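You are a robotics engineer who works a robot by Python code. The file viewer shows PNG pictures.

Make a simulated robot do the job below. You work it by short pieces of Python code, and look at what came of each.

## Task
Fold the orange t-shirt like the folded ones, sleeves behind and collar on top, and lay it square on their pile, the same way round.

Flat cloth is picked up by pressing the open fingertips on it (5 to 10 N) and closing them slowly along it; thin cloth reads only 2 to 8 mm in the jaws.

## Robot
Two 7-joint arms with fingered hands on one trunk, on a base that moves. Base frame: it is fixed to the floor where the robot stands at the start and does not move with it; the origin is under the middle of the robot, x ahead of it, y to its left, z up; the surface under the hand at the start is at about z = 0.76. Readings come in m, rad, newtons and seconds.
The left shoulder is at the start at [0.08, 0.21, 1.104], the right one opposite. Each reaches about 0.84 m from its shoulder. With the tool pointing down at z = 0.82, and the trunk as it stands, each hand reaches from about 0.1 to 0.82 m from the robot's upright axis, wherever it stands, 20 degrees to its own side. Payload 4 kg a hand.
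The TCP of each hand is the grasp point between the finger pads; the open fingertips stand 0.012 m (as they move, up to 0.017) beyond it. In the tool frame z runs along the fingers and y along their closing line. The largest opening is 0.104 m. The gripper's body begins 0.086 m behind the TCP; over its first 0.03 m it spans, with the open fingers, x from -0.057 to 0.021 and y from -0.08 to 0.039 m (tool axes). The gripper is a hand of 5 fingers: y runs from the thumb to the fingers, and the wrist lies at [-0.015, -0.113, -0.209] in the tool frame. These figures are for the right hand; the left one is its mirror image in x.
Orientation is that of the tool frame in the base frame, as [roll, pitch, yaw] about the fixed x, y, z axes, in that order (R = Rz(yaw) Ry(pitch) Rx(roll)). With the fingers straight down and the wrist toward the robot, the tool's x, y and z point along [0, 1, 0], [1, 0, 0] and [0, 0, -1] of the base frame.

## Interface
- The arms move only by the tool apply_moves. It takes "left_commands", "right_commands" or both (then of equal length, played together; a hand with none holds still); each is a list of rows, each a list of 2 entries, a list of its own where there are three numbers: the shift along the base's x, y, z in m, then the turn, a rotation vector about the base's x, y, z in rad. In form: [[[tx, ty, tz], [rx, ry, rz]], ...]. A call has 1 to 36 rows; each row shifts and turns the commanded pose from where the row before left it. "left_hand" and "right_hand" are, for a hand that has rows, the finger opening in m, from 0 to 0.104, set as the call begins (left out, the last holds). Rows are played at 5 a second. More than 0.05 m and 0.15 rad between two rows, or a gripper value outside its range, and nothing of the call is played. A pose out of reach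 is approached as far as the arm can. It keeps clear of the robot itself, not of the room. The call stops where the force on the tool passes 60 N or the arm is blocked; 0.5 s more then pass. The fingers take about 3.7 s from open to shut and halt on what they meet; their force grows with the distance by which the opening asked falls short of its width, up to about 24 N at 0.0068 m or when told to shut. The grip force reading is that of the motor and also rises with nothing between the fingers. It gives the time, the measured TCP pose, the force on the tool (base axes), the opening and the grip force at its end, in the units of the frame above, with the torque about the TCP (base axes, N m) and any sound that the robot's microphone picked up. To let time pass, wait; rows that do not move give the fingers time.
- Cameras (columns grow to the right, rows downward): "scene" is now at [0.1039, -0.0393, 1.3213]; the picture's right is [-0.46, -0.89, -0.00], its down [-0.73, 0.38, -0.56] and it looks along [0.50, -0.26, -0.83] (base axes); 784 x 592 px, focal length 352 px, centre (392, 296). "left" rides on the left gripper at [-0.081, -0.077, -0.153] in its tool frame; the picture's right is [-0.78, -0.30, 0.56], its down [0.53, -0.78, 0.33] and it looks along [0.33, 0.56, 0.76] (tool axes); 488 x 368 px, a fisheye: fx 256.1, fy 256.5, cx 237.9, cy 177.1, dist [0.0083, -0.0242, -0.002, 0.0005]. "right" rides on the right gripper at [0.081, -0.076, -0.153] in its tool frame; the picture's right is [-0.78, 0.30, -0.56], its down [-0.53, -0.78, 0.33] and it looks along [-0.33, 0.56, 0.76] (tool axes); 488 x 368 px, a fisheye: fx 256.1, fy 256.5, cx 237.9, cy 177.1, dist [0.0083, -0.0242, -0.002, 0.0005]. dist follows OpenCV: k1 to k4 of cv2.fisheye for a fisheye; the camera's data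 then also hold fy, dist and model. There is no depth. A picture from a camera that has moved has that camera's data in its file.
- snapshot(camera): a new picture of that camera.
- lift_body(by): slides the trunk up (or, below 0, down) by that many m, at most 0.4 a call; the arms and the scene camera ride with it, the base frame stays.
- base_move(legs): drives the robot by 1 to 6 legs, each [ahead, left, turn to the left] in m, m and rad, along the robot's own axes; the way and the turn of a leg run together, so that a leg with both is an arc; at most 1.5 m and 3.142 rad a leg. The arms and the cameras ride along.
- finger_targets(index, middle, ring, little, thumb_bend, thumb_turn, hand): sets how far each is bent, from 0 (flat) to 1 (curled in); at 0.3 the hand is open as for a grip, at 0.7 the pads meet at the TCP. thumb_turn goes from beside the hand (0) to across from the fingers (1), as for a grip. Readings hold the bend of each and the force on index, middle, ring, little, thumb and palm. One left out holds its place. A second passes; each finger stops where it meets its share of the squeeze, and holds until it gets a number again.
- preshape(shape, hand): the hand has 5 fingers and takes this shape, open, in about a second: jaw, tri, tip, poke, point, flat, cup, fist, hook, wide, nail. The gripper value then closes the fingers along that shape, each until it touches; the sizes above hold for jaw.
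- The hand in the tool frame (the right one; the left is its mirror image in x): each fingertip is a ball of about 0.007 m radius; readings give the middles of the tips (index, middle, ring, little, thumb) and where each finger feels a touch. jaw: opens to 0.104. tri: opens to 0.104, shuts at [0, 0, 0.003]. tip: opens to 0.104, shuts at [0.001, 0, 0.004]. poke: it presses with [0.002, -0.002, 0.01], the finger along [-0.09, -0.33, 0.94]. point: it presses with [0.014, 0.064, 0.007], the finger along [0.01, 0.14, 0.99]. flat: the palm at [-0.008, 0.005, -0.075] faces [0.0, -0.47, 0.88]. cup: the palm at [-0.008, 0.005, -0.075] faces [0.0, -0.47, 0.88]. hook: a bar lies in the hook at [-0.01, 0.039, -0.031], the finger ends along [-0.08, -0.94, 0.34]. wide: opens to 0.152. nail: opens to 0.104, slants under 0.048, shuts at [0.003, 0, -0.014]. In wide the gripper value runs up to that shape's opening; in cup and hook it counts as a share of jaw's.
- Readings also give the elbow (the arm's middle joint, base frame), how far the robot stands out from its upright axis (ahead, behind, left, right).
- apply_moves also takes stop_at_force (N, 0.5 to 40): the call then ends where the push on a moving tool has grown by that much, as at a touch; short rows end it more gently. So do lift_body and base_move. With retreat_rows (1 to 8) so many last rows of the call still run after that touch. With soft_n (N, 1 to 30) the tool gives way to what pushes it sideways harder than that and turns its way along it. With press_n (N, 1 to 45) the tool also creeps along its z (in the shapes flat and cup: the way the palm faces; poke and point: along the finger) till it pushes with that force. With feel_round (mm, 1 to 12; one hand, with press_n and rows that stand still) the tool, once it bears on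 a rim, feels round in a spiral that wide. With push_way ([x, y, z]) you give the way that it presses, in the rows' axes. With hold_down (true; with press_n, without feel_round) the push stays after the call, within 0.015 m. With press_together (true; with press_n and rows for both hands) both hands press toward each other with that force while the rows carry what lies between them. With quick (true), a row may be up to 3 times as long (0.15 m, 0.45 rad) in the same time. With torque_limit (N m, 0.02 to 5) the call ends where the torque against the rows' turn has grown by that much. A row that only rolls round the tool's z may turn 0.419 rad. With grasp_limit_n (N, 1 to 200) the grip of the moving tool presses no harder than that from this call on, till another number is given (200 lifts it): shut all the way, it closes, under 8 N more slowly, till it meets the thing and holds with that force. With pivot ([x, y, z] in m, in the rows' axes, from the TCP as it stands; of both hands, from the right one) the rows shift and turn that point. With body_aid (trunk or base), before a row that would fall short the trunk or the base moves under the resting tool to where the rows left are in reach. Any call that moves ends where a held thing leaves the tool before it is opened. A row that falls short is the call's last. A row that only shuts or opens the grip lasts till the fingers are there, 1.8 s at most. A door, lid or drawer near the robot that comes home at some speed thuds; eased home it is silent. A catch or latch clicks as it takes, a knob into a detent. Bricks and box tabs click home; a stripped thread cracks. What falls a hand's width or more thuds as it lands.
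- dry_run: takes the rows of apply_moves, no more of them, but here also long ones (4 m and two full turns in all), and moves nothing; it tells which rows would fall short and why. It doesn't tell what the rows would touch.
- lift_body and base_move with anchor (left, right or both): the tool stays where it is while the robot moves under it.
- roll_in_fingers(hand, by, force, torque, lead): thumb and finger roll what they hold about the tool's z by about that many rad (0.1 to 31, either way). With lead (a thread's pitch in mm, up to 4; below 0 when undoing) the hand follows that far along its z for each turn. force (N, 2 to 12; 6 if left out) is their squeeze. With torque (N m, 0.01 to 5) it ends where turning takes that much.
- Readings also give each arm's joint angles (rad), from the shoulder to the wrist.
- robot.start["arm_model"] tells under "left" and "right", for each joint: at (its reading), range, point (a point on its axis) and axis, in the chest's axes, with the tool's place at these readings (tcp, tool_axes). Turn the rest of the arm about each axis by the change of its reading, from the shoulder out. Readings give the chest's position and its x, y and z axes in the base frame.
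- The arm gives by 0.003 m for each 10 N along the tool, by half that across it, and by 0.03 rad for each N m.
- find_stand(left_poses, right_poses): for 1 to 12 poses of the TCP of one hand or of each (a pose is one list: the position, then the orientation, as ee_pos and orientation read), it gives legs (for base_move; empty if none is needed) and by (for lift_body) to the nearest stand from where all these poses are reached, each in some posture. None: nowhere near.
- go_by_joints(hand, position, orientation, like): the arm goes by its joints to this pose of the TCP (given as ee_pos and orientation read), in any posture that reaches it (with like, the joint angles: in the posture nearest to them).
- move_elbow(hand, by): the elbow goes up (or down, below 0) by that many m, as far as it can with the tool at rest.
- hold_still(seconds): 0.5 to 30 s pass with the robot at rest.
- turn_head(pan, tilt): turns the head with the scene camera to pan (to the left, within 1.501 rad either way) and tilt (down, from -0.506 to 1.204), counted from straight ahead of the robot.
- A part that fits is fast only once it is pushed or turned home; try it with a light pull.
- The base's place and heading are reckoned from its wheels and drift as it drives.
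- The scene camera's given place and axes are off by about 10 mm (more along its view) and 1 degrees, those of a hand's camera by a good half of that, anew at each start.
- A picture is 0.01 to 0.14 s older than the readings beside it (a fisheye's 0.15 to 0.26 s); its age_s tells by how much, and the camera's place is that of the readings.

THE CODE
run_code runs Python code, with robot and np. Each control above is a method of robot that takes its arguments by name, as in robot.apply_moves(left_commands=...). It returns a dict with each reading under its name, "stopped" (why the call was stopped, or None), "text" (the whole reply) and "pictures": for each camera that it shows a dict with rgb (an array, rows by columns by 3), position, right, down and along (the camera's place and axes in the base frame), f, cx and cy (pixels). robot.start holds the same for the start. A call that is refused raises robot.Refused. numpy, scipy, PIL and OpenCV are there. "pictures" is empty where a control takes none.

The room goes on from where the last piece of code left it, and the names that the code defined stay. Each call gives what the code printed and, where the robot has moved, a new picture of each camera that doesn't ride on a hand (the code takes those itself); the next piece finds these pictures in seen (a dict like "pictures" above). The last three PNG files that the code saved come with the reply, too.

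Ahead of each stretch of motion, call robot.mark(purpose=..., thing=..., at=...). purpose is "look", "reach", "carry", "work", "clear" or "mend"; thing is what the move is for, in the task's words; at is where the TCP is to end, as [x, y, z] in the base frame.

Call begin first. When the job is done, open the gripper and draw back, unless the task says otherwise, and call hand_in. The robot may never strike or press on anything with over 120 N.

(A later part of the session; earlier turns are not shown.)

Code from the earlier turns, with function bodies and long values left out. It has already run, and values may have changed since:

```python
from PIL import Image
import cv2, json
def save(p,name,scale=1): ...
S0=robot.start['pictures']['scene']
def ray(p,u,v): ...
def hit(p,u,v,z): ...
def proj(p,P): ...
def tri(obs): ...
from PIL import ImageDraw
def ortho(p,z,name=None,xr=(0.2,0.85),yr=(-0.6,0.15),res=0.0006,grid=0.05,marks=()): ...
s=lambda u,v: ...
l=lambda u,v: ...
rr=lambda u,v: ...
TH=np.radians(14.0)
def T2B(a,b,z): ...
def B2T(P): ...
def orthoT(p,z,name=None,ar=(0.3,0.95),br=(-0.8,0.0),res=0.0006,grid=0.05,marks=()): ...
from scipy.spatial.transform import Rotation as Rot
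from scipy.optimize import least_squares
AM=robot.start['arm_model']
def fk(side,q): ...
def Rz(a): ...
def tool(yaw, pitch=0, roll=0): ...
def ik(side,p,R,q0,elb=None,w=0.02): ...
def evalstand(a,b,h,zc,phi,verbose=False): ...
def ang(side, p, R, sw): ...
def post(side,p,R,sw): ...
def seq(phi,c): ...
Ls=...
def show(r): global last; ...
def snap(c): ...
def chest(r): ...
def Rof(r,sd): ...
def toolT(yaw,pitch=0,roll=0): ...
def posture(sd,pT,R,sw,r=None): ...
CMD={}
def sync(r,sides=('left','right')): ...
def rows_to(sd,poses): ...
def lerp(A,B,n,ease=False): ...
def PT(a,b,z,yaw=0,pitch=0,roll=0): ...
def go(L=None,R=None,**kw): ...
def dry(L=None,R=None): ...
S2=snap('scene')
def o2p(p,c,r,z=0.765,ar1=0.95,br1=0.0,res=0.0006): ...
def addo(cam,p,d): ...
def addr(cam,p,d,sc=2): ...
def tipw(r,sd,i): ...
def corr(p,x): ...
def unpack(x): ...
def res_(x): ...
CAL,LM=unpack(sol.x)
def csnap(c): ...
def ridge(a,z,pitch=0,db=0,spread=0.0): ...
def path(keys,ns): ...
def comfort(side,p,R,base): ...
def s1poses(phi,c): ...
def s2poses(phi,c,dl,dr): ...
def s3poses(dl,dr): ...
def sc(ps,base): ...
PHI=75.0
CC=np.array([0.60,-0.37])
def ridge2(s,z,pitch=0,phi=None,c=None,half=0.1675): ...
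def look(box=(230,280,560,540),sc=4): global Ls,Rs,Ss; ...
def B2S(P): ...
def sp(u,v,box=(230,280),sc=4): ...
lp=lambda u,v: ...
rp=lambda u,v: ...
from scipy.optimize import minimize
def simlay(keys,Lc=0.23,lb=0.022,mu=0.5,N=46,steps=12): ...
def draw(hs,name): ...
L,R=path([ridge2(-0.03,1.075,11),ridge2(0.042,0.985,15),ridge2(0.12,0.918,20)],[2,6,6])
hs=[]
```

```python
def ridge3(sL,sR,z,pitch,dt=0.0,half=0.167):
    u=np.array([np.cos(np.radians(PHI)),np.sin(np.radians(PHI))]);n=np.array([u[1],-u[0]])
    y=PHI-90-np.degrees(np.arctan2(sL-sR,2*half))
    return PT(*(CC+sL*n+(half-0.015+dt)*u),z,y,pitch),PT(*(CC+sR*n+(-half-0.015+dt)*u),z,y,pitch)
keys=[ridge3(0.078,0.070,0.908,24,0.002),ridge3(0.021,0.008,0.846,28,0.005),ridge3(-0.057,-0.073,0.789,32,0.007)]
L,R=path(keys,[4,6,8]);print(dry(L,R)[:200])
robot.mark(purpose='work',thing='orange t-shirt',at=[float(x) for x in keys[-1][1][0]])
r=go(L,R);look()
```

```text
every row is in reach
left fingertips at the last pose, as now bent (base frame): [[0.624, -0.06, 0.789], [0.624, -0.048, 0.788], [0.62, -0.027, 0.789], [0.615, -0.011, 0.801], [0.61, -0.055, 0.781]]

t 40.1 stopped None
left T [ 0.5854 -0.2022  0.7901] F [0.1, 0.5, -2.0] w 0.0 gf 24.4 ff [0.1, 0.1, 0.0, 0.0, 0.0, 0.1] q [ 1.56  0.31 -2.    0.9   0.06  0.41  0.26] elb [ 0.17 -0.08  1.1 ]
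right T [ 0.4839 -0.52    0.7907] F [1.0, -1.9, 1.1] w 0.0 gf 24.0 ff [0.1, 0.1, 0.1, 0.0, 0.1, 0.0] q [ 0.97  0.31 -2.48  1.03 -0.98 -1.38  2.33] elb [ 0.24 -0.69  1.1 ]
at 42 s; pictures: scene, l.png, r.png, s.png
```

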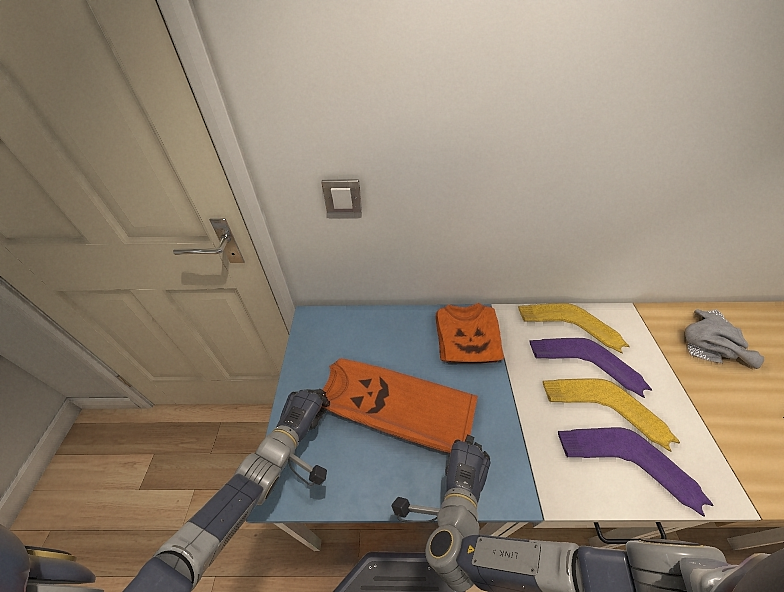

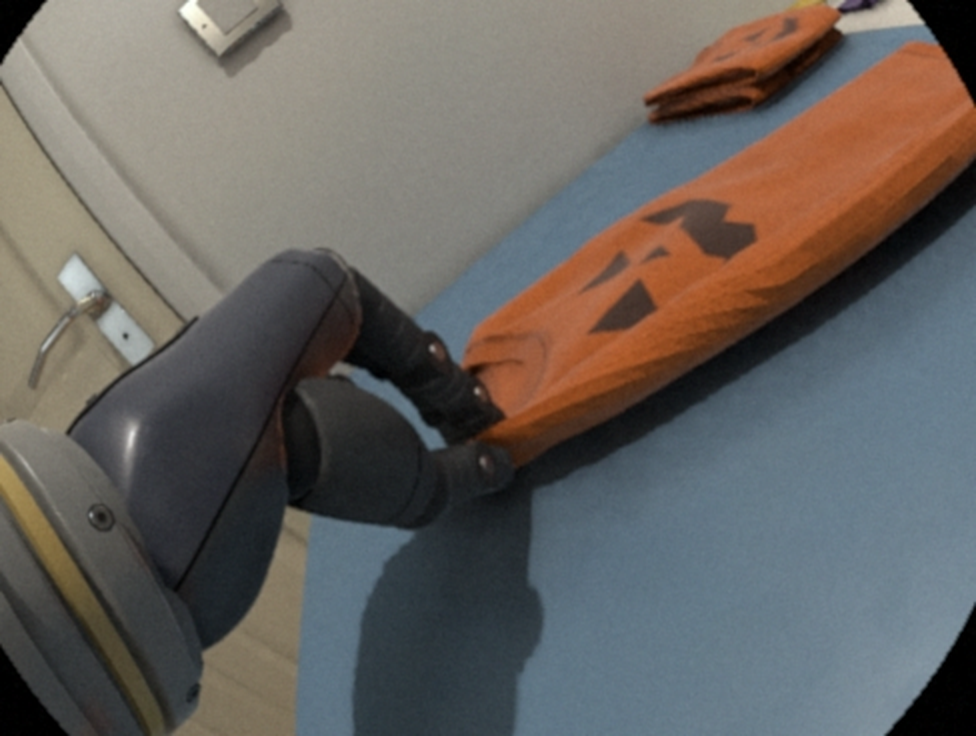

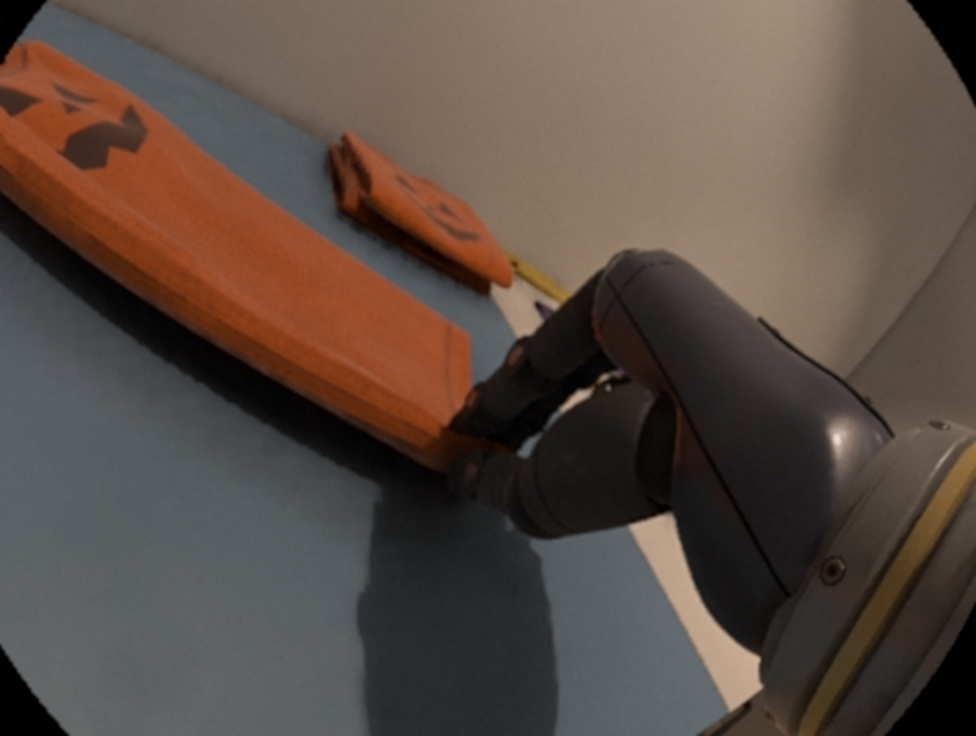

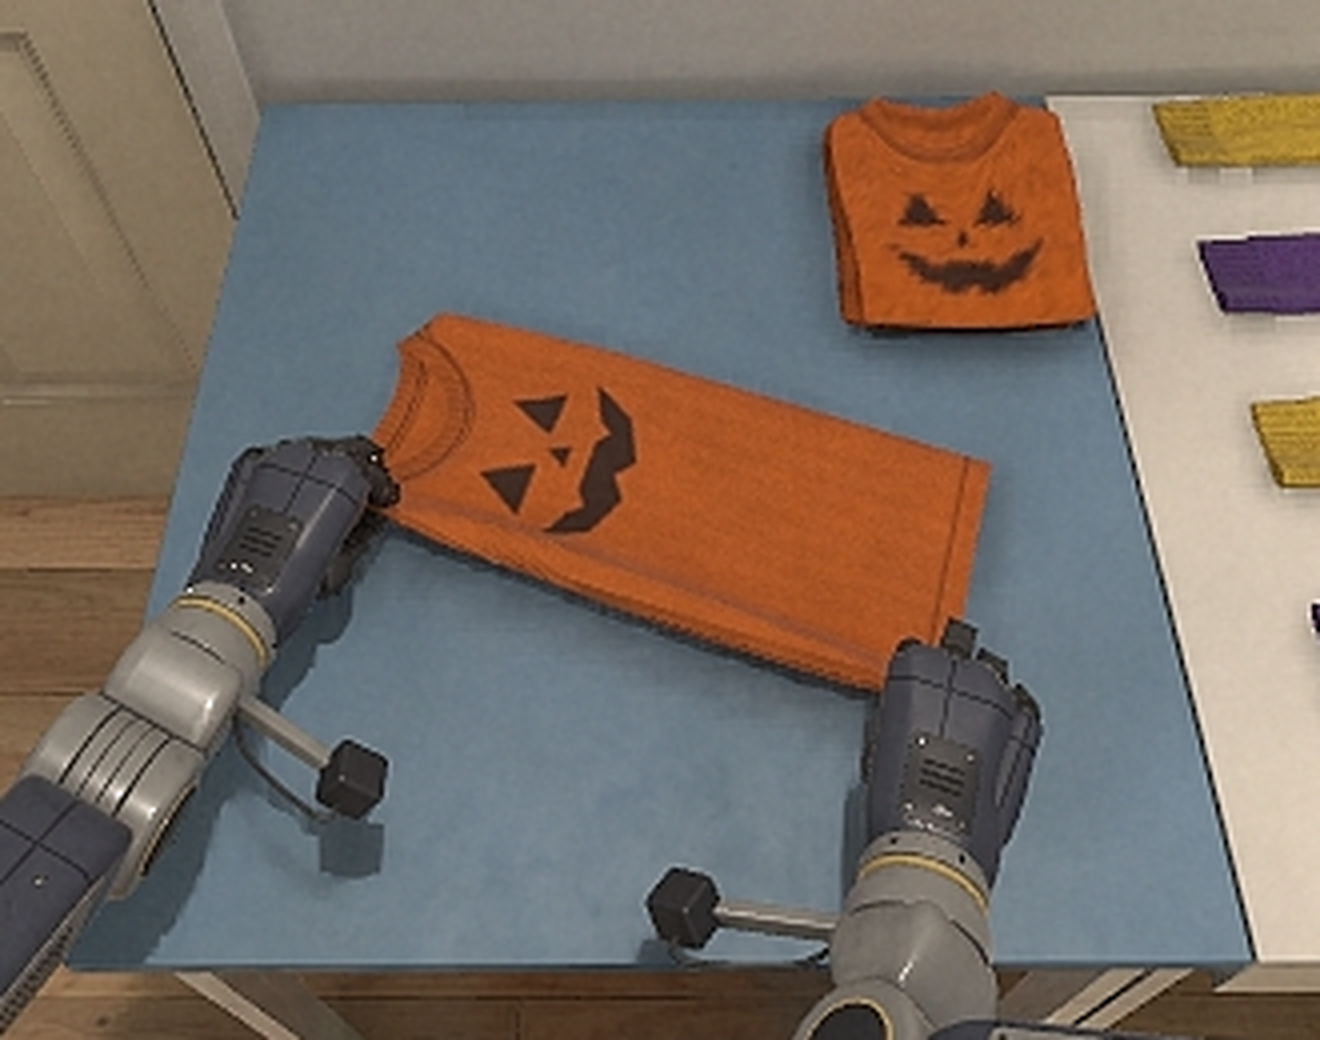

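```python
def orthoS(p,z,name=None,sr=(-0.16,0.18),tr=(-0.28,0.28),res=0.0004,grid=0.02,phi=None,c=None,marks=()):
    phi=PHI if phi is None else phi;c=CC if c is None else c
    u=T2B(np.cos(np.radians(phi)),np.sin(np.radians(phi)),0);n=T2B(np.sin(np.radians(phi)),-np.cos(np.radians(phi)),0);o=T2B(c[0],c[1],z)
    X,Y=np.meshgrid(np.arange(sr[1],sr[0],-res),np.arange(tr[1],tr[0],-res),indexing='ij')
    uv=proj(p,o+X[...,None]*n+Y[...,None]*u).astype(np.float32)
    im=Image.fromarray(cv2.remap(p['rgb'],uv[...,0],uv[...,1],cv2.INTER_CUBIC));d=ImageDraw.Draw(im,'RGBA')
    for x in np.arange(np.ceil(sr[0]/grid)*grid,sr[1],grid):
        r_=(sr[1]-x)/res;d.line([(0,r_),(im.width,r_)],fill=(255,255,255,60));d.text((2,r_),'%.2f'%x,fill=(255,255,0,255))
    for y in np.arange(np.ceil(tr[0]/grid)*grid,tr[1],grid):
        c_=(tr[1]-y)/res;d.line([(c_,0),(c_,im.height)],fill=(255,255,255,60));d.text((c_+2,2),'%.2f'%y,fill=(255,255,0,255))
    for m in marks:
        c_=(tr[1]-m[1])/res;r_=(sr[1]-m[0])/res;d.ellipse([c_-3,r_-3,c_+3,r_+3],fill=(0,255,0,255))
    if name: im.save(name)
    return im
Ss=csnap('scene')
for n_,o in dict(hemfar=[sp(991,464),rp(470,334)],eyeN=[sp(481,472),lp(590,332)],eyeF=[sp(517,404),lp(579,294),rp(52,84)],mF=[sp(598,387),lp(641,218),rp(133,107)],shF=[sp(440,314),lp(477,328),rp(38,42)],PeL=[sp(915,192),lp(748,38)]).items():
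    X,e=tri(o);print(n_,B2S(X),e)
print(B2T(hit(*sp(963,240),0.793)),B2T(LM['Pn']))
print(B2S(last['left_ee_pos']),B2S(last['right_ee_pos']))
orthoS(Ss,0.776,'s.png',marks=[B2S(last['left_ee_pos']),B2S(last['right_ee_pos'])])
```

```text
hemfar [ 0.0786 -0.2028  0.7703] [np.float64(0.0023), np.float64(0.0023)]
eyeN [-0.0178  0.105   0.782 ] [np.float64(0.0006), np.float64(0.0006)]
eyeF [0.0366 0.1018 0.7748] [np.float64(0.0008), np.float64(0.0012), np.float64(0.0009)]
mF [0.0604 0.0514 0.7803] [np.float64(0.0022), np.float64(0.0007), np.float64(0.0023)]
shF [0.0861 0.1724 0.7747] [np.float64(0.0025), np.float64(0.002), np.float64(0.0007)]
PeL [ 0.234  -0.1359  0.8083] [np.float64(0.0194), np.float64(0.0194)]
[ 0.77976478 -0.5831665   0.793     ] [ 0.78101425 -0.58261654  0.7930064 ]
[-0.0576  0.1583  0.7901] [-0.0733 -0.175   0.7907]
at 46 s; pictures: s.png
```

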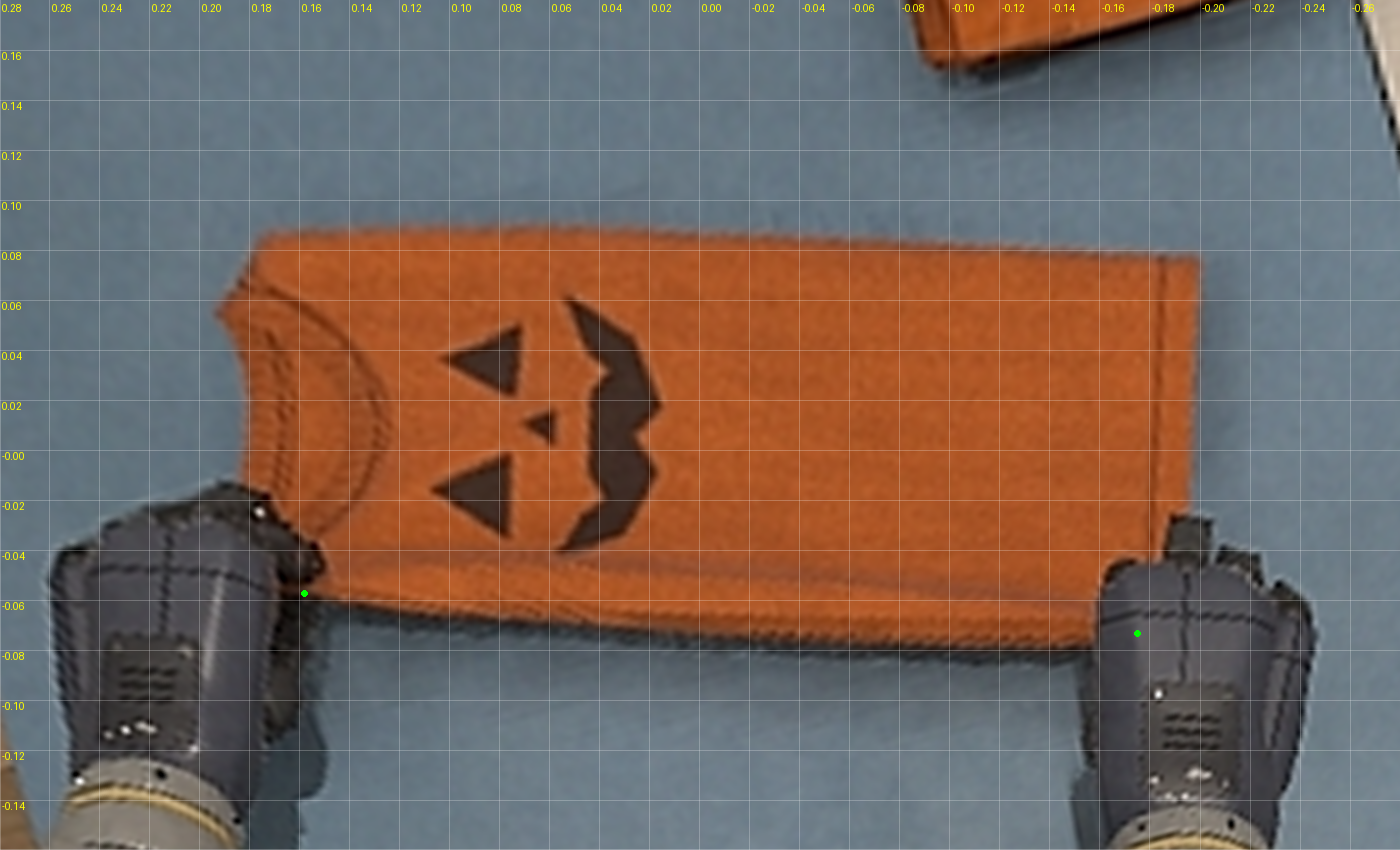

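```python
k=ridge3(-0.063,-0.075,0.786,32,0.007)
robot.mark(purpose='work',thing='orange t-shirt',at=[float(x) for x in k[1][0]])
L,R=path([k],[2]);r=go(L,R)
k2=ridge3(-0.074,-0.086,0.803,31,0.007);k3=ridge3(-0.10,-0.10,0.90,15,0.007)
robot.mark(purpose='clear',thing='orange t-shirt',at=[float(x) for x in k3[1][0]])
r=go([k[0]]*5,[k[1]]*5,left_hand=0.036,right_hand=0.036)
L,R=path([k2,k3],[3,5]);r=go(L,R,left_hand=0.042,right_hand=0.042)
look();orthoS(Ss,0.774,'s.png')
```

```text
t 46.5 stopped None
left T [ 0.5802 -0.2     0.787 ] F [0.2, -0.1, -0.2] w 0.0 gf 24.1 ff [0.1, 0.0, 0.1, 0.0, 0.0, 0.0] q [ 1.6   0.3  -2.02  0.89  0.06  0.44  0.24] elb [ 0.16 -0.08  1.1 ]
right T [ 0.4816 -0.5201  0.7875] F [-0.6, -2.0, 0.7] w 0.0 gf 23.9 ff [0.0, 0.0, 0.0, 0.0, 0.1, 0.0] q [ 0.97  0.31 -2.49  1.02 -0.98 -1.38  2.34] elb [ 0.24 -0.69  1.1 ]
t 48.5 stopped None
left T [ 0.5804 -0.1997  0.7872] F [0.2, 0.6, -0.1] w 0.0358 gf 0.1 ff [0.0, 0.0, 0.0, 0.1, 0.1, 0.1] q [ 1.6   0.3  -2.02  0.89  0.06  0.44  0.24] elb [ 0.16 -0.08  1.1 ]
right T [ 0.4818 -0.5202  0.7876] F [-0.7, -2.7, 0.9] w 0.0371 gf 0.0 ff [0.0, 0.0, 0.0, 0.0, 0.0, 0.0] q [ 0.97  0.31 -2.49  1.02 -0.98 -1.38  2.34] elb [ 0.24 -0.69  1.1 ]
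t 52.1 stopped None
left T [ 0.5438 -0.1901  0.9016] F [0.1, 0.2, 0.2] w 0.041 gf 0.1 ff [0.0, 0.1, 0.0, 0.1, 0.1, 0.1] q [ 1.28  1.01 -2.42  1.66  2.59  0.52 -1.43] elb [0.25 0.08 1.24]
right T [ 0.4572 -0.5138  0.9023] F [0.7, -0.2, -2.2] w 0.0419 gf 0.0 ff [0.0, 0.0, 0.0, 0.0, 0.0, 0.0] q [ 0.74  0.8  -2.52  1.78 -0.33 -1.6   2.17] elb [ 0.34 -0.76  1.19]
at 52 s; pictures: scene, l.png, r.png, s.png
```

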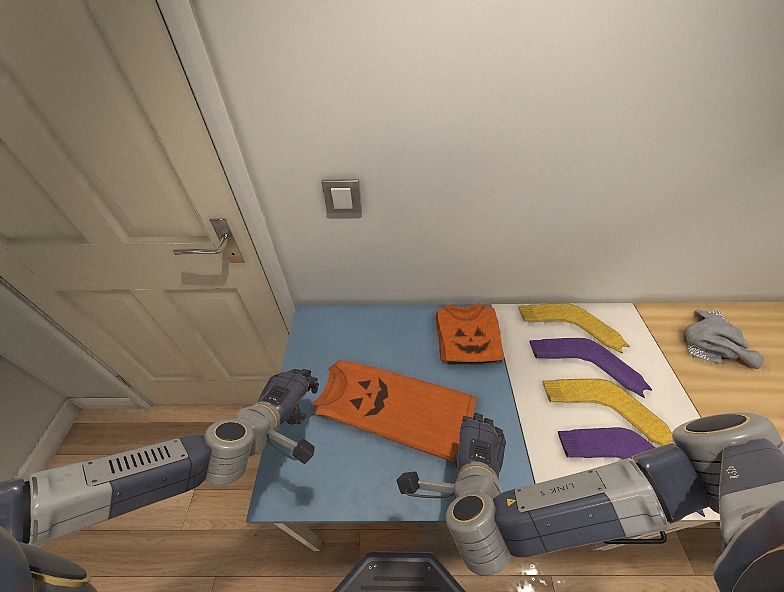

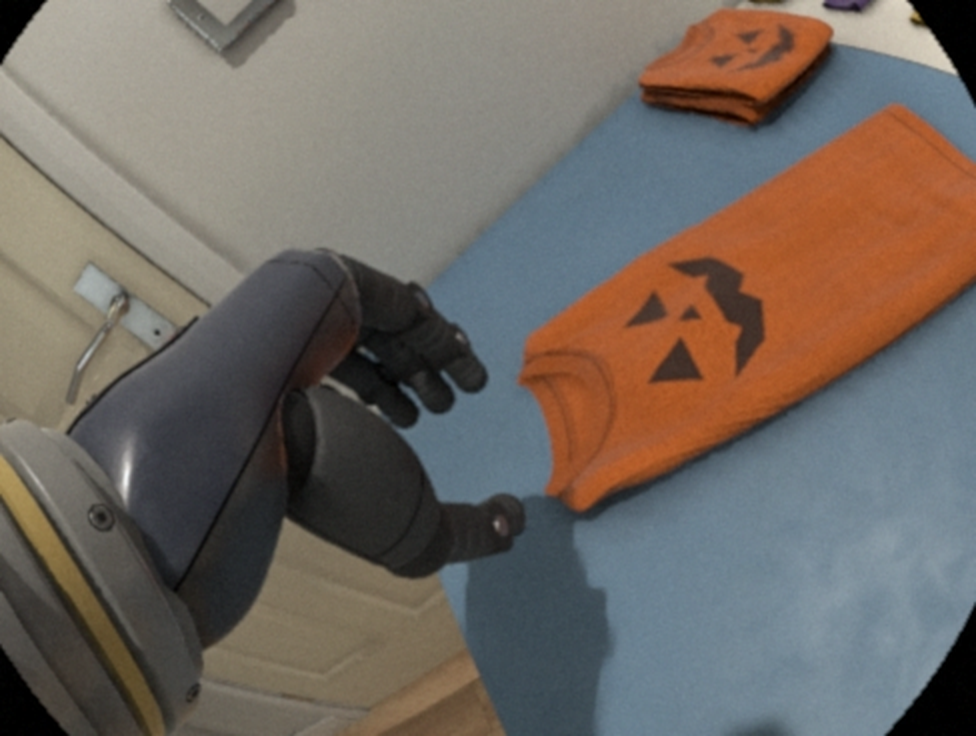

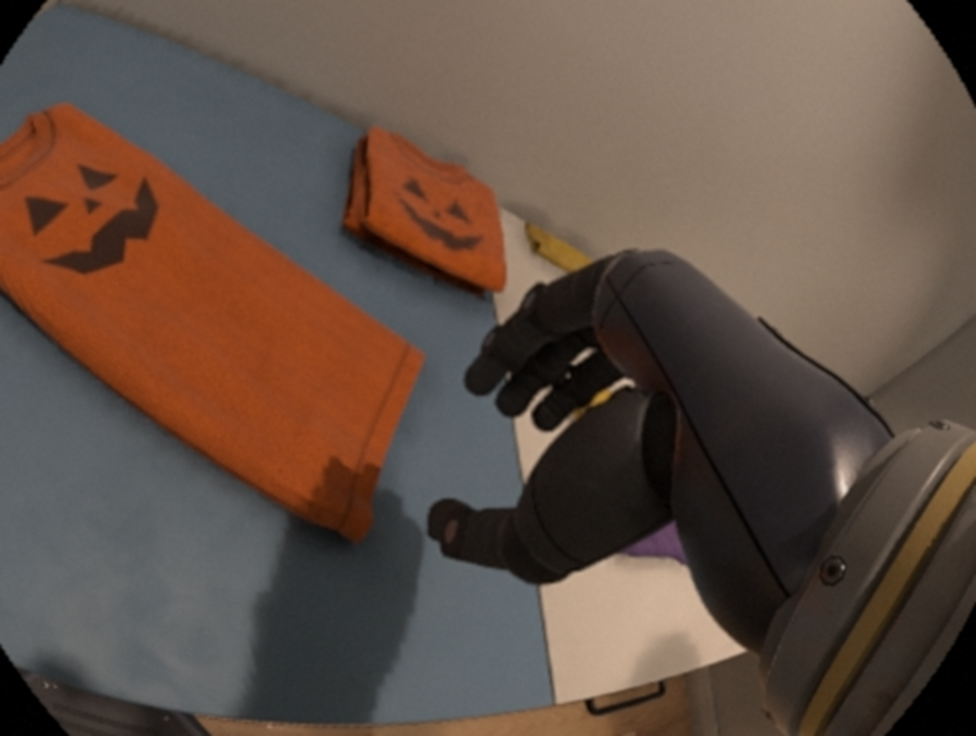

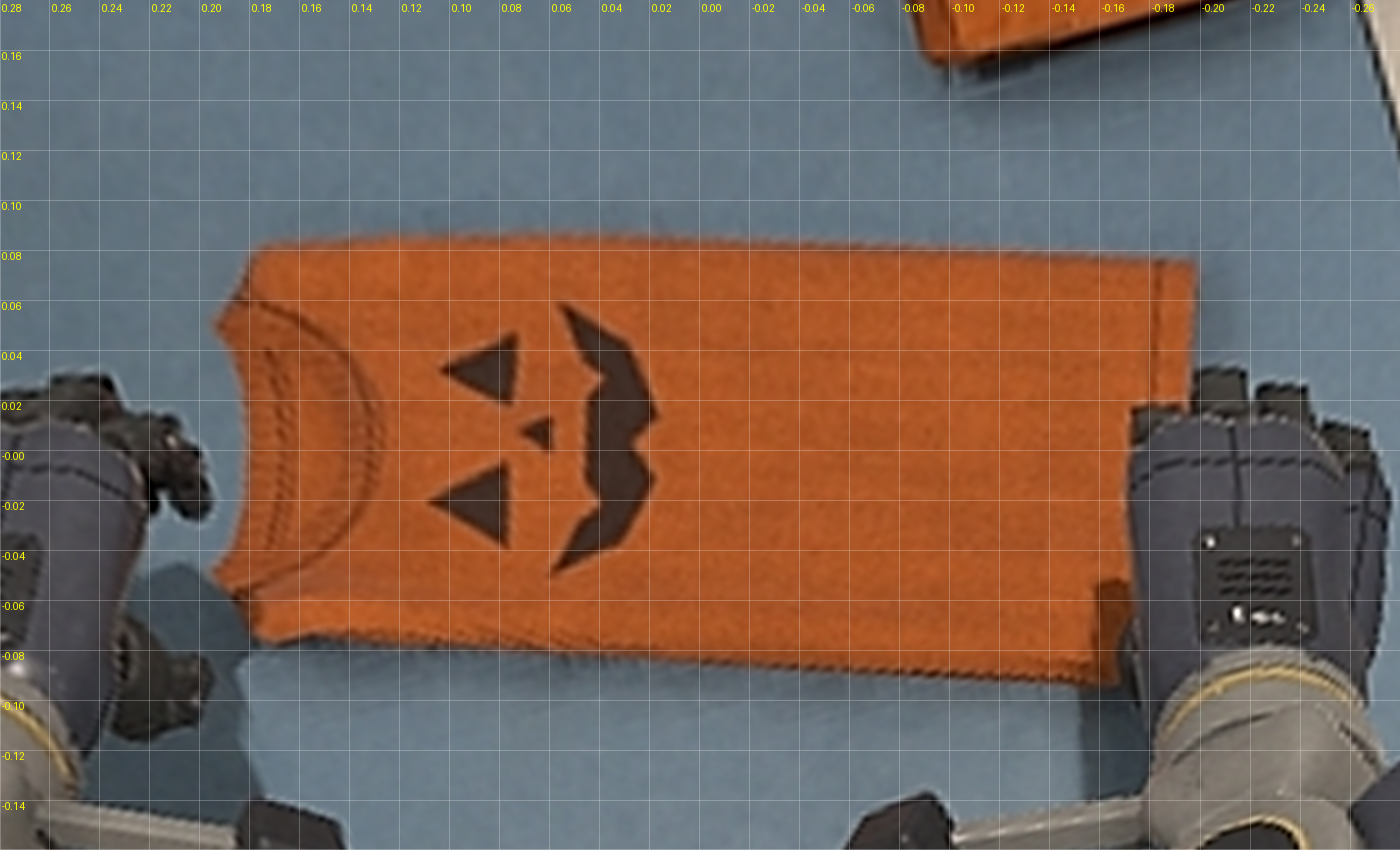

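```python
def pair(c,z,phi,pitch=0,sep=0.127,yo=13,ro=12.5,po=2.5,tab=False):
    # two hands on a cross line through c; phi = where the collar points; pitch turns both about that line
    u=np.array([np.cos(np.radians(phi)),np.sin(np.radians(phi))]);n=np.array([u[1],-u[0]]);c=np.array(c)
    G=Rz(phi)@Rot.from_euler('y',-pitch,degrees=True).as_matrix()
    o=[]
    for sg in (-1,1):
        p=np.array([*(c+sg*sep/2*n),z]);R=G@tool(sg*yo,po,sg*ro)
        o.append((p,R) if tab else (T2B(*p),Rz(np.degrees(TH))@R))
    return o
C2=np.array([0.5969,-0.3816]);PH2=73.0
stages=[pair(C2,0.776,PH2,tab=True),pair(C2,0.90,PH2,0,tab=True),pair((0.62,-0.42),1.0,55,10,tab=True),pair((0.90,-0.583),1.0,1,45,tab=True),pair((0.722,-0.583),0.812,1,40,tab=True)]
def scs(base,idx=range(5)): return [round(min(comfort(sd,*stages[i][j],base)[0] for j,sd in enumerate(('left','right')))) for i in idx]
out=[]
for a in (0.10,0.13,0.16):
    for b in (-0.36,-0.39,-0.42):
        for h in (0,8,16,24):
            for zc in (1.15,1.2,1.25,1.3):
                v=scs((a,b,h,zc));out.append((min(v),a,b,h,zc,v))
out.sort(reverse=True)
for o in out[:14]: print(o)
print('pinch only')
out.sort(key=lambda o:-min(o[5][:3]))
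for o in out[:8]: print(o)
# wall: height of the light switch from two trunk heights, and the table's far edge
print(B2T(hit(corr(S2,CAL['scene']),400,267.3,0.76)))
X,e=tri([(corr(S2,CAL['scene']),308.5,103.5),(Ss,321.5,180),(corr(S0,CAL['scene']),0,0)][:2]);print('switch',B2T(X),e)
X,e=tri([(corr(S2,CAL['scene']),355,155),(Ss,361,212)]);print('switch',B2T(X),e)
print(last['chest position'],last['robot x, y, heading'])
```

```text
(-3, 0.16, -0.42, 8, 1.3, [19, 2, -3, 10, 26])
(-4, 0.16, -0.39, 8, 1.3, [19, 2, -4, 1, 16])
(-5, 0.16, -0.42, 16, 1.25, [15, -1, -5, 3, 36])
(-5, 0.13, -0.42, 8, 1.25, [15, -1, -5, 5, 38])
(-6, 0.16, -0.42, 0, 1.3, [9, 0, -6, 30, 39])
(-8, 0.16, -0.36, 0, 1.3, [14, 0, -8, 11, 20])
(-8, 0.16, -0.39, 0, 1.3, [12, 0, -8, 21, 30])
(-9, 0.16, -0.42, 8, 1.25, [12, -4, -9, 23, 50])
(-9, 0.13, -0.42, 0, 1.25, [10, -4, -9, 25, 53])
(-10, 0.16, -0.36, 8, 1.25, [12, -4, -10, 4, 30])
(-10, 0.16, -0.39, 8, 1.25, [12, -4, -10, 14, 40])
(-10, 0.13, -0.36, 0, 1.25, [12, -4, -10, 7, 33])
(-10, 0.13, -0.39, 8, 1.25, [14, -1, -6, -10, 28])
(-10, 0.13, -0.39, 0, 1.25, [12, -4, -10, 16, 43])
pinch only
(-96, 0.1, -0.42, 24, 1.3, [24, 15, 13, -96, -45])
(-107, 0.1, -0.39, 24, 1.3, [26, 15, 13, -107, -57])
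(-119, 0.1, -0.36, 24, 1.3, [26, 15, 13, -119, -70])
(-69, 0.1, -0.42, 16, 1.3, [9, 11, 9, -69, -24])
(-70, 0.13, -0.42, 24, 1.3, [29, 12, 9, -70, -25])
(-80, 0.1, -0.39, 16, 1.3, [12, 11, 9, -80, -37])
(-81, 0.13, -0.39, 24, 1.3, [29, 11, 9, -81, -37])
(-94, 0.13, -0.36, 24, 1.3, [29, 12, 9, -94, -51])
[ 0.9336564  -0.38691632  0.76      ]
switch [ 0.94123236 -0.20875283  1.18632214] [np.float64(0.0007), np.float64(0.0007)]
switch [ 1.02305967 -0.27919003  1.04214007] [np.float64(0.0008), np.float64(0.0008)]
[0.198, -0.352, 1.385] [0.1951, -0.3513, 0.251]
at 52 s; pictures: none, as the robot has not moved
```

```python
def scs(base,st): return [round(min(comfort(sd,*s_[j],base)[0] for j,sd in enumerate(('left','right')))) for s_ in st]
out=[]
for pt in (0,-15,-30):
  for yo,ro in ((13,12.5),(20,8)):
    st=[pair(C2,0.776,PH2,tab=True,yo=yo,ro=ro),pair(C2,0.86,PH2,pt*0.6,tab=True,yo=yo,ro=ro),pair(C2,0.96,PH2-3,pt,tab=True,yo=yo,ro=ro),pair((0.68,-0.45),1.01,45,pt*0.3,tab=True,yo=yo,ro=ro),pair((0.90,-0.583),1.0,1,45,tab=True,yo=yo,ro=ro),pair((0.722,-0.583),0.812,1,40,tab=True,yo=yo,ro=ro)]
    o=[]
    for a in (0.103,0.13,0.16):
        for b in (-0.39,-0.42):
            for h in (0,8):
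                for zc in (1.22,1.26,1.3,1.34):
                    v=scs((a,b,h,zc),st);o.append((min(v),a,b,h,zc,v))
    o.sort(reverse=True);print(pt,yo,ro,o[:3]);print('    here',[x for x in o if x[1:4]==(0.103,-0.39,0)][:2])
```

```text
0 13 12.5 [(-4, 0.16, -0.39, 8, 1.3, [19, 7, -4, 15, 1, 16]), (-4, 0.16, -0.42, 8, 1.3, [19, 7, -4, 15, 10, 26]), (-5, 0.13, -0.42, 8, 1.26, [16, 5, -5, 15, 3, 33])]
    here [(-10, 0.103, -0.39, 0, 1.22, [6, 0, -10, 11, 7, 45]), (-15, 0.103, -0.39, 0, 1.26, [-15, 5, -6, 14, -7, 28])]
0 20 8 [(-2, 0.16, -0.42, 8, 1.3, [20, 9, -2, 17, 11, 28]), (-3, 0.16, -0.39, 8, 1.3, [20, 9, -3, 16, 1, 18]), (-4, 0.13, -0.42, 8, 1.26, [17, 7, -4, 17, 3, 35])]
    here [(-9, 0.103, -0.39, 0, 1.22, [7, 1, -9, 12, 6, 47]), (-13, 0.103, -0.39, 0, 1.26, [-13, 6, -4, 16, -7, 29])]
-15 13 12.5 [(10, 0.16, -0.42, 8, 1.3, [19, 15, 10, 18, 10, 26]), (8, 0.16, -0.42, 0, 1.3, [9, 13, 8, 15, 30, 39]), (7, 0.16, -0.39, 0, 1.3, [12, 12, 7, 14, 21, 30])]
    here [(3, 0.103, -0.39, 0, 1.22, [6, 7, 3, 13, 7, 45]), (-15, 0.103, -0.39, 0, 1.26, [-15, 12, 7, 17, -7, 28])]
-15 20 8 [(11, 0.16, -0.42, 8, 1.3, [20, 17, 12, 20, 11, 28]), (10, 0.16, -0.42, 0, 1.3, [10, 15, 10, 17, 30, 41]), (9, 0.16, -0.39, 0, 1.3, [14, 14, 9, 16, 21, 32])]
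    here [(5, 0.103, -0.39, 0, 1.22, [7, 9, 5, 15, 6, 47]), (-13, 0.103, -0.39, 0, 1.26, [-13, 12, 9, 19, -7, 29])]
-30 13 12.5 [(13, 0.16, -0.42, 8, 1.26, [13, 19, 21, 17, 21, 46]), (12, 0.16, -0.39, 0, 1.3, [12, 21, 23, 17, 21, 30]), (11, 0.16, -0.39, 8, 1.26, [13, 18, 20, 17, 11, 36])]
    here [(6, 0.103, -0.39, 0, 1.22, [6, 10, 7, 16, 7, 45]), (-15, 0.103, -0.39, 0, 1.26, [-15, 3, 4, 20, -7, 28])]
-30 20 8 [(15, 0.16, -0.42, 8, 1.26, [15, 21, 23, 19, 21, 47]), (14, 0.16, -0.39, 0, 1.3, [14, 23, 25, 19, 21, 32]), (12, 0.16, -0.39, 0, 1.26, [12, 18, 20, 15, 31, 52])]
    here [(6, 0.103, -0.39, 0, 1.22, [7, 10, 6, 18, 6, 47]), (-13, 0.103, -0.39, 0, 1.26, [-13, 2, 3, 21, -7, 29])]
at 52 s; pictures: none, as the robot has not moved
```

```python
YO,RO=15,11.5
BASE=(0.16,-0.40,4.0,1.285)
wp=[pair(C2,0.826,PH2,tab=True,yo=YO,ro=RO),pair(C2,0.776,PH2,tab=True,yo=YO,ro=RO),pair(C2,0.86,PH2,-13,tab=True,yo=YO,ro=RO),pair(C2,0.96,PH2-3,-22,tab=True,yo=YO,ro=RO),pair((0.68,-0.45),1.01,45,-5,tab=True,yo=YO,ro=RO),pair((0.79,-0.54),1.02,18,22,tab=True,yo=YO,ro=RO),pair((0.90,-0.583),1.0,1,42,tab=True,yo=YO,ro=RO),pair((0.722,-0.583),0.812,1,38,tab=True,yo=YO,ro=RO)]
def solve_sw(sd,p,Rc,sw,q0):
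    el=post(sd,p,Rc,sw)[2];rg=np.array(AM[sd]['range'])
    def f(q):
        P,Rm,pts=fk(sd,q);return np.concatenate([(P-p)*10,Rot.from_matrix(Rm@Rc.T).as_rotvec()*2,(pts[3]-el)*0.5])
    s_=least_squares(f,np.clip(q0,rg[:,0]+.01,rg[:,1]-.01),bounds=(rg[:,0],rg[:,1]));return s_.x,np.linalg.norm(s_.fun[:6])
QH={}
for j,sd in enumerate(('left','right')):
  for sw in (45,75):
    for q0 in ([0.6,0.8,-1.2,1.4,1.0,-1.2,0.0],[0.6,0.8,-1.2,1.4,-2.0,1.2,2.0],[0.6,0.8,-1.2,1.4,2.0,1.2,-2.0]):
        q=np.array(q0);txt=[];ok=True
        for i,w_ in enumerate(wp):
            a,b,h,zc=BASE;p=Rz(-h)@(w_[j][0]-[a,b,zc]);Rc=Rz(-h)@w_[j][1]
            q,e=solve_sw(sd,p,Rc,sw,q)
            if i==0:
                QH[sd,sw,q0[4]]=q.copy()
                if e>0.01: ok=False;break
            txt.append('   %s %.3f'%(np.round(q,2),e))
        if ok: print(sd,sw,q0[4]);print('\n'.join(txt))
```

```text
left 45 1.0
   [ 1.68 -0.17 -2.57  1.48 -0.81 -1.62  1.86] 0.001
   [ 1.69 -0.16 -2.57  1.32 -0.8  -1.5   1.97] 0.001
   [ 1.78 -0.12 -2.57  1.7  -0.57 -1.64  1.74] 0.002
   [ 1.87 -0.28 -2.49  1.96 -0.5  -1.86  1.41] 0.005
   [ 1.87 -0.67 -2.38  1.68 -0.81 -1.55  0.78] 0.005
   [ 1.87 -0.93 -2.06  1.25 -0.98 -0.69  0.3 ] 0.008
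   [ 1.87 -1.09 -1.57  1.04 -1.91  0.13  0.69] 0.896
   [ 1.87 -0.57 -1.98  0.75 -0.2   0.26 -0.37] 0.007
left 45 -2.0
   [ 1.68 -0.17 -2.57  1.48 -0.81 -1.62  1.86] 0.001
   [ 1.69 -0.16 -2.57  1.32 -0.8  -1.5   1.97] 0.001
   [ 1.78 -0.12 -2.57  1.7  -0.57 -1.64  1.74] 0.002
   [ 1.87 -0.28 -2.49  1.96 -0.5  -1.86  1.41] 0.005
   [ 1.87 -0.67 -2.38  1.68 -0.81 -1.55  0.78] 0.005
   [ 1.87 -0.93 -2.06  1.25 -0.98 -0.69  0.3 ] 0.008
   [ 1.87 -1.09 -1.57  1.04 -1.91  0.13  0.69] 0.896
   [ 1.87 -0.57 -1.98  0.75 -0.2   0.26 -0.37] 0.007
left 45 2.0
   [ 0.05  0.39 -1.37  1.48  2.86  1.84 -0.92] 0.001
   [ 0.03  0.37 -1.39  1.32  2.86  1.7  -0.84] 0.001
   [ 0.22  0.27 -1.26  1.7   2.86  1.76 -1.13] 0.004
   [-0.38  0.25 -0.37  1.96  2.86  1.95 -1.5 ] 0.007
   [-0.38  0.59 -0.46  1.67  2.86  1.82 -1.91] 0.004
   [-0.26  0.81 -0.8   1.24  2.86  1.17 -2.07] 0.002
   [-0.36  1.02 -0.88  0.51  2.32  0.36 -1.54] 0.000
   [-0.3   0.57 -1.16  0.74  1.95  0.68 -1.1 ] 0.000
left 75 1.0
   [ 1.68 -0.17 -2.57  1.48 -0.81 -1.62  1.86] 0.001
   [ 1.69 -0.16 -2.57  1.32 -0.8  -1.5   1.97] 0.001
   [ 1.78 -0.12 -2.57  1.7  -0.57 -1.64  1.74] 0.001
   [ 1.87 -0.28 -2.49  1.96 -0.5  -1.86  1.41] 0.004
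   [ 1.87 -0.67 -2.37  1.67 -0.81 -1.55  0.78] 0.002
   [ 1.87 -0.93 -2.05  1.25 -0.98 -0.69  0.3 ] 0.003
   [ 1.87 -1.09 -1.57  1.04 -1.91  0.13  0.68] 0.896
   [ 1.87 -0.58 -1.97  0.75 -0.22  0.26 -0.36] 0.004
left 75 -2.0
   [ 1.68 -0.17 -2.57  1.48 -0.81 -1.62  1.86] 0.001
   [ 1.69 -0.16 -2.57  1.32 -0.8  -1.5   1.97] 0.001
   [ 1.78 -0.12 -2.57  1.7  -0.57 -1.64  1.74] 0.001
   [ 1.87 -0.28 -2.49  1.96 -0.5  -1.86  1.41] 0.004
   [ 1.87 -0.67 -2.37  1.67 -0.81 -1.55  0.78] 0.002
   [ 1.87 -0.93 -2.05  1.25 -0.98 -0.69  0.3 ] 0.003
   [ 1.87 -1.09 -1.57  1.04 -1.91  0.13  0.68] 0.896
   [ 1.87 -0.58 -1.97  0.75 -0.22  0.26 -0.36] 0.004
left 75 2.0
   [ 0.05  0.39 -1.37  1.48  2.86  1.84 -0.92] 0.004
   [ 0.02  0.37 -1.39  1.32  2.86  1.7  -0.84] 0.004
   [ 0.22  0.27 -1.26  1.7   2.86  1.77 -1.12] 0.008
   [-0.38  0.25 -0.38  1.96  2.86  1.96 -1.5 ] 0.011
   [-0.38  0.59 -0.46  1.67  2.86  1.82 -1.91] 0.008
   [-0.26  0.81 -0.81  1.24  2.86  1.17 -2.06] 0.006
   [-0.3   1.13 -1.37  0.51  2.57  0.44 -1.31] 0.000
   [-0.25  0.76 -1.68  0.74  2.34  0.84 -0.95] 0.000
right 45 1.0
   [ 0.3   0.79 -1.03  0.82  1.41 -1.25 -1.21] 0.000
   [ 0.21  0.78 -0.99  0.61  1.46 -1.18 -1.37] 0.000
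   [ 0.19  0.89 -0.98  0.84  1.24 -1.41 -0.95] 0.000
   [ 0.16  1.04 -0.92  0.97  1.19 -1.67 -0.66] 0.000
   [ 0.57  1.04 -0.96  1.17  1.34 -1.44 -0.54] 0.000
   [ 0.93  0.9  -1.05  1.27  1.4  -0.88 -0.63] 0.000
   [ 0.84  0.83 -1.04  1.    1.83 -0.32 -1.2 ] 0.000
   [ 1.56  0.44 -1.67  1.12  2.48 -0.42 -2.13] 0.000
right 45 -2.0
   [ 0.3   0.79 -1.02  0.82 -1.74  1.25  1.93] 0.000
   [ 0.21  0.78 -0.99  0.61 -1.69  1.18  1.77] 0.000
   [ 0.19  0.89 -0.98  0.84 -1.91  1.41  2.19] 0.000
   [ 0.16  1.04 -0.92  0.97 -1.96  1.67  2.48] 0.000
   [ 0.57  1.04 -0.96  1.17 -1.8   1.44  2.6 ] 0.000
   [ 0.93  0.9  -1.04  1.27 -1.74  0.88  2.51] 0.000
   [ 0.84  0.83 -1.04  1.   -1.31  0.32  1.94] 0.000
   [ 1.56  0.44 -1.67  1.12 -0.66  0.42  1.02] 0.000
right 45 2.0
   [ 0.3   0.79 -1.03  0.82  1.41 -1.25 -1.21] 0.000
   [ 0.21  0.78 -0.99  0.61  1.46 -1.18 -1.37] 0.000
   [ 0.19  0.89 -0.98  0.84  1.24 -1.41 -0.95] 0.000
   [ 0.16  1.04 -0.92  0.97  1.19 -1.67 -0.66] 0.000
   [ 0.57  1.04 -0.96  1.17  1.34 -1.44 -0.54] 0.000
   [ 0.93  0.9  -1.05  1.27  1.4  -0.88 -0.63] 0.000
   [ 0.84  0.83 -1.04  1.    1.83 -0.32 -1.2 ] 0.000
   [ 1.56  0.44 -1.67  1.12  2.48 -0.42 -2.13] 0.000
right 75 1.0
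   [ 0.38  0.99 -1.56  0.82  1.9  -1.05 -1.23] 0.000
   [ 0.27  0.92 -1.5   0.61  1.93 -1.03 -1.39] 0.000
   [ 0.28  1.09 -1.5   0.84  1.71 -1.2  -0.93] 0.000
   [ 0.26  1.27 -1.44  0.97  1.66 -1.42 -0.63] 0.000
   [ 0.68  1.31 -1.44  1.17  1.78 -1.16 -0.54] 0.000
   [ 1.03  1.19 -1.52  1.27  1.84 -0.57 -0.65] 0.000
   [ 0.92  1.04 -1.49  1.    2.86 -0.16 -1.85] 0.001
   [ 1.52  0.55 -1.8   1.12  2.86 -0.37 -2.36] 0.003
right 75 -2.0
   [ 0.38  0.99 -1.55  0.82 -1.24  1.05  1.91] 0.000
   [ 0.27  0.92 -1.5   0.61 -1.21  1.03  1.75] 0.000
   [ 0.27  1.09 -1.5   0.84 -1.44  1.2   2.21] 0.000
   [ 0.26  1.27 -1.44  0.97 -1.48  1.42  2.52] 0.000
   [ 0.68  1.31 -1.44  1.17 -1.37  1.16  2.6 ] 0.000
   [ 1.03  1.19 -1.52  1.27 -1.3   0.57  2.49] 0.000
   [ 0.92  1.08 -1.57  1.    0.05  0.16  1.04] 0.000
   [ 1.43  0.71 -2.    1.12  0.45  0.39  0.3 ] 0.000
right 75 2.0
   [ 0.38  0.99 -1.56  0.82  1.9  -1.05 -1.23] 0.000
   [ 0.27  0.92 -1.5   0.61  1.93 -1.03 -1.39] 0.000
   [ 0.28  1.09 -1.5   0.84  1.71 -1.2  -0.93] 0.000
   [ 0.26  1.27 -1.44  0.97  1.66 -1.42 -0.63] 0.000
   [ 0.68  1.31 -1.44  1.17  1.78 -1.16 -0.54] 0.000
   [ 1.03  1.19 -1.52  1.27  1.84 -0.57 -0.65] 0.000
   [ 0.92  1.04 -1.49  1.    2.86 -0.16 -1.85] 0.001
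   [ 1.52  0.55 -1.8   1.12  2.86 -0.37 -2.36] 0.003
at 52 s; pictures: none, as the robot has not moved
```

```python
for sw in (30,45,75):
    q=np.array([0.1,0.5,-1.2,1.4,-0.2,-1.8,2.1]);print(sw)
    for i,w_ in enumerate(wp):
        a,b,h,zc=BASE;p=Rz(-h)@(w_[0][0]-[a,b,zc]);Rc=Rz(-h)@w_[0][1]
        q,e=solve_sw('left',p,Rc,sw,q)
        if i==0: QH['left',sw]=q.copy()
        pts=fk('left',q)[2]
        print('  ',np.round(q,2),round(e,3),'elbow',np.round(pts[3],2),'wrist',np.round(pts[5],2))
```

```text
30
   [ 0.05  0.4  -1.38  1.48 -0.27 -1.84  2.22] 0.0 elbow [ 0.19  0.24 -0.28] wrist [ 0.26 -0.05 -0.26]
   [ 0.02  0.36 -1.37  1.32 -0.29 -1.7   2.29] 0.0 elbow [ 0.18  0.23 -0.28] wrist [ 0.26 -0.05 -0.31]
   [ 0.32  0.44 -1.5   1.7  -0.09 -1.8   2.19] 0.0 elbow [ 0.19  0.27 -0.27] wrist [ 0.28 -0.01 -0.21]
   [ 0.29  0.52 -1.25  1.96  0.12 -1.98  2.03] 0.0 elbow [ 0.21  0.27 -0.26] wrist [ 0.29  0.03 -0.1 ]
   [-0.14  0.69 -0.81  1.67 -0.07 -1.85  1.41] 0.0 elbow [ 0.26  0.2  -0.24] wrist [ 0.35 -0.03 -0.07]
   [-0.27  0.8  -0.77  1.24 -0.29 -1.17  1.06] 0.0 elbow [ 0.28  0.17 -0.22] wrist [ 0.42 -0.08 -0.12]
   [-0.42  0.97 -0.55  0.51 -0.98 -0.3   1.45] 0.0 elbow [ 0.3   0.12 -0.18] wrist [ 0.53 -0.07 -0.21]
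   [-0.38  0.5  -0.86  0.74 -1.37 -0.6   2.  ] 0.0 elbow [ 0.21  0.18 -0.27] wrist [ 0.35 -0.06 -0.38]
45
   [ 0.08  0.58 -1.61  1.48 -0.02 -1.87  2.41] 0.0 elbow [ 0.24  0.24 -0.25] wrist [ 0.26 -0.05 -0.26]
   [ 0.05  0.53 -1.62  1.32 -0.05 -1.73  2.46] 0.0 elbow [ 0.23  0.24 -0.26] wrist [ 0.26 -0.05 -0.31]
   [ 0.32  0.63 -1.67  1.7   0.12 -1.79  2.38] 0.0 elbow [ 0.24  0.29 -0.24] wrist [ 0.28 -0.01 -0.21]
   [ 0.37  0.73 -1.45  1.96  0.34 -1.93  2.24] 0.0 elbow [ 0.26  0.3  -0.23] wrist [ 0.29  0.03 -0.1 ]
   [ 0.03  0.87 -1.13  1.67  0.19 -1.84  1.63] 0.0 elbow [ 0.3   0.24 -0.2 ] wrist [ 0.35 -0.03 -0.07]
   [-0.16  0.91 -1.04  1.24 -0.15 -1.2   1.21] 0.0 elbow [ 0.31  0.19 -0.19] wrist [ 0.42 -0.08 -0.12]
   [-0.36  1.02 -0.88  0.51 -0.82 -0.36  1.6 ] 0.0 elbow [ 0.32  0.14 -0.17] wrist [ 0.53 -0.07 -0.21]
   [-0.29  0.57 -1.16  0.74 -1.19 -0.68  2.04] 0.0 elbow [ 0.23  0.18 -0.26] wrist [ 0.35 -0.06 -0.38]
75
   [-0.02  0.93 -1.93  1.48  0.47 -1.79  2.77] 0.0 elbow [ 0.32  0.23 -0.17] wrist [ 0.26 -0.05 -0.26]
   [-0.06  0.85 -1.96  1.32  0.42 -1.67  2.79] 0.0 elbow [ 0.31  0.22 -0.19] wrist [ 0.26 -0.05 -0.31]
   [ 0.21  0.98 -1.91  1.7   0.5  -1.68  2.73] 0.0 elbow [ 0.32  0.28 -0.16] wrist [ 0.28 -0.01 -0.21]
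   [ 0.36  1.15 -1.73  1.96  0.73 -1.71  2.62] 0.0 elbow [ 0.33  0.33 -0.12] wrist [ 0.29  0.03 -0.1 ]
   [ 0.14  1.27 -1.56  1.67  0.63 -1.67  2.01] 0.0 elbow [ 0.36  0.27 -0.09] wrist [ 0.35 -0.03 -0.07]
   [-0.06  1.2  -1.51  1.24  0.15 -1.2   1.53] 0.0 elbow [ 0.36  0.21 -0.11] wrist [ 0.42 -0.08 -0.12]
   [-0.3   1.13 -1.37  0.51 -0.57 -0.44  1.83] 0.0 elbow [ 0.34  0.15 -0.13] wrist [ 0.53 -0.07 -0.21]
   [-0.25  0.76 -1.68  0.74 -0.81 -0.84  2.19] 0.0 elbow [ 0.28  0.18 -0.22] wrist [ 0.35 -0.06 -0.38]
at 52 s; pictures: none, as the robot has not moved
```

```python
x,y,hd=last['robot x, y, heading']
tgt=T2B(0.16,-0.40,0)[:2]-[x,y];w=TH+np.radians(4.0)-hd
d=np.array([[np.cos(hd),np.sin(hd)],[-np.sin(hd),np.cos(hd)]])@tgt
V=np.array([[np.sin(w)/w,-(1-np.cos(w))/w],[(1-np.cos(w))/w,np.sin(w)/w]]);uv=np.linalg.solve(V,d);print(uv,w)
G2=pair(C2,0.776,PH2,yo=YO,ro=RO)
robot.mark(purpose='reach',thing='orange t-shirt',at=[float(v) for v in G2[1][0]])
r=robot.base_move(legs=[[float(uv[0]),float(uv[1]),float(w)]]);show(r);sync(r);print(r['robot x, y, heading'])
H2=pair(C2,0.94,PH2,yo=YO,ro=RO)
R=lerp(CMD['right'],H2[1],16,True);print(dry(None,R)[:300])
cp,cR=chest(r)
HL=PT(0.52,-0.29,0.96,48,0,-10)
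qT,e=solve_sw('left',cR.T@(HL[0]-cp),cR.T@HL[1],58,QH['left',45]);print(np.round(qT,2),e)
qa=np.array(r['left_joint angles'])
for t in np.linspace(0,1,9):
    P,Rm,pts=fk('left',qa+(qT-qa)*t);P=cp+cR@P;Rm=cR@Rm
    print(round(t,2),np.round(B2T(P),2),'cam',np.round(B2T(P+Rm@[-0.086,-0.084,-0.164]),2),'wrist',np.round(B2T(cp+cR@pts[5]),2))
```

```text
[ 0.0551947  -0.01405818] 0.06315926535897931
t 53.7 stopped None
left T [ 0.5883 -0.1742  0.9009] F [-0.6, 1.1, -0.2] w 0.041 gf 0.1 ff [0.0, 0.1, 0.0, 0.1, 0.0, 0.0] q [ 1.28  1.01 -2.42  1.66  2.59  0.52 -1.43] elb [0.27 0.07 1.24]
right T [ 0.5222 -0.5023  0.9006] F [-0.4, 1.6, 1.0] w 0.0419 gf 0.1 ff [0.1, 0.1, 0.0, 0.0, 0.0, 0.0] q [ 0.74  0.79 -2.52  1.77 -0.33 -1.6   2.17] elb [ 0.42 -0.75  1.19]
[0.2524, -0.3504, 0.314]
every row is in reach
right fingertips at the last pose, as now bent (base frame): [[0.721, -0.203, 0.94], [0.738, -0.201, 0.937], [0.753, -0.196, 0.937], [0.771, -0.19, 0.947], [0.739, -0.258, 0.937]]
[ 0.58  0.77 -2.05  1.87  0.09 -1.8   2.33] 0.00022147514147254795
0.0 [ 0.59 -0.17  0.9 ] cam [ 0.45 -0.23  1.04] wrist [ 0.43 -0.13  1.07]
0.12 [ 0.57 -0.3   0.94] cam [ 0.43 -0.27  1.09] wrist [ 0.44 -0.16  1.08]
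0.25 [ 0.5  -0.38  0.97] cam [ 0.41 -0.29  1.13] wrist [ 0.44 -0.19  1.09]
0.38 [ 0.43 -0.41  0.97] cam [ 0.41 -0.31  1.15] wrist [ 0.45 -0.22  1.1 ]
0.5 [ 0.38 -0.4   0.95] cam [ 0.41 -0.35  1.14] wrist [ 0.44 -0.24  1.12]
0.62 [ 0.37 -0.38  0.92] cam [ 0.41 -0.38  1.12] wrist [ 0.44 -0.27  1.13]
0.75 [ 0.4  -0.34  0.91] cam [ 0.43 -0.4   1.1 ] wrist [ 0.43 -0.3   1.14]
0.88 [ 0.46 -0.31  0.92] cam [ 0.47 -0.41  1.1 ] wrist [ 0.42 -0.32  1.15]
1.0 [ 0.52 -0.29  0.96] cam [ 0.51 -0.39  1.14] wrist [ 0.41 -0.34  1.16]
at 54 s; pictures: scene
```

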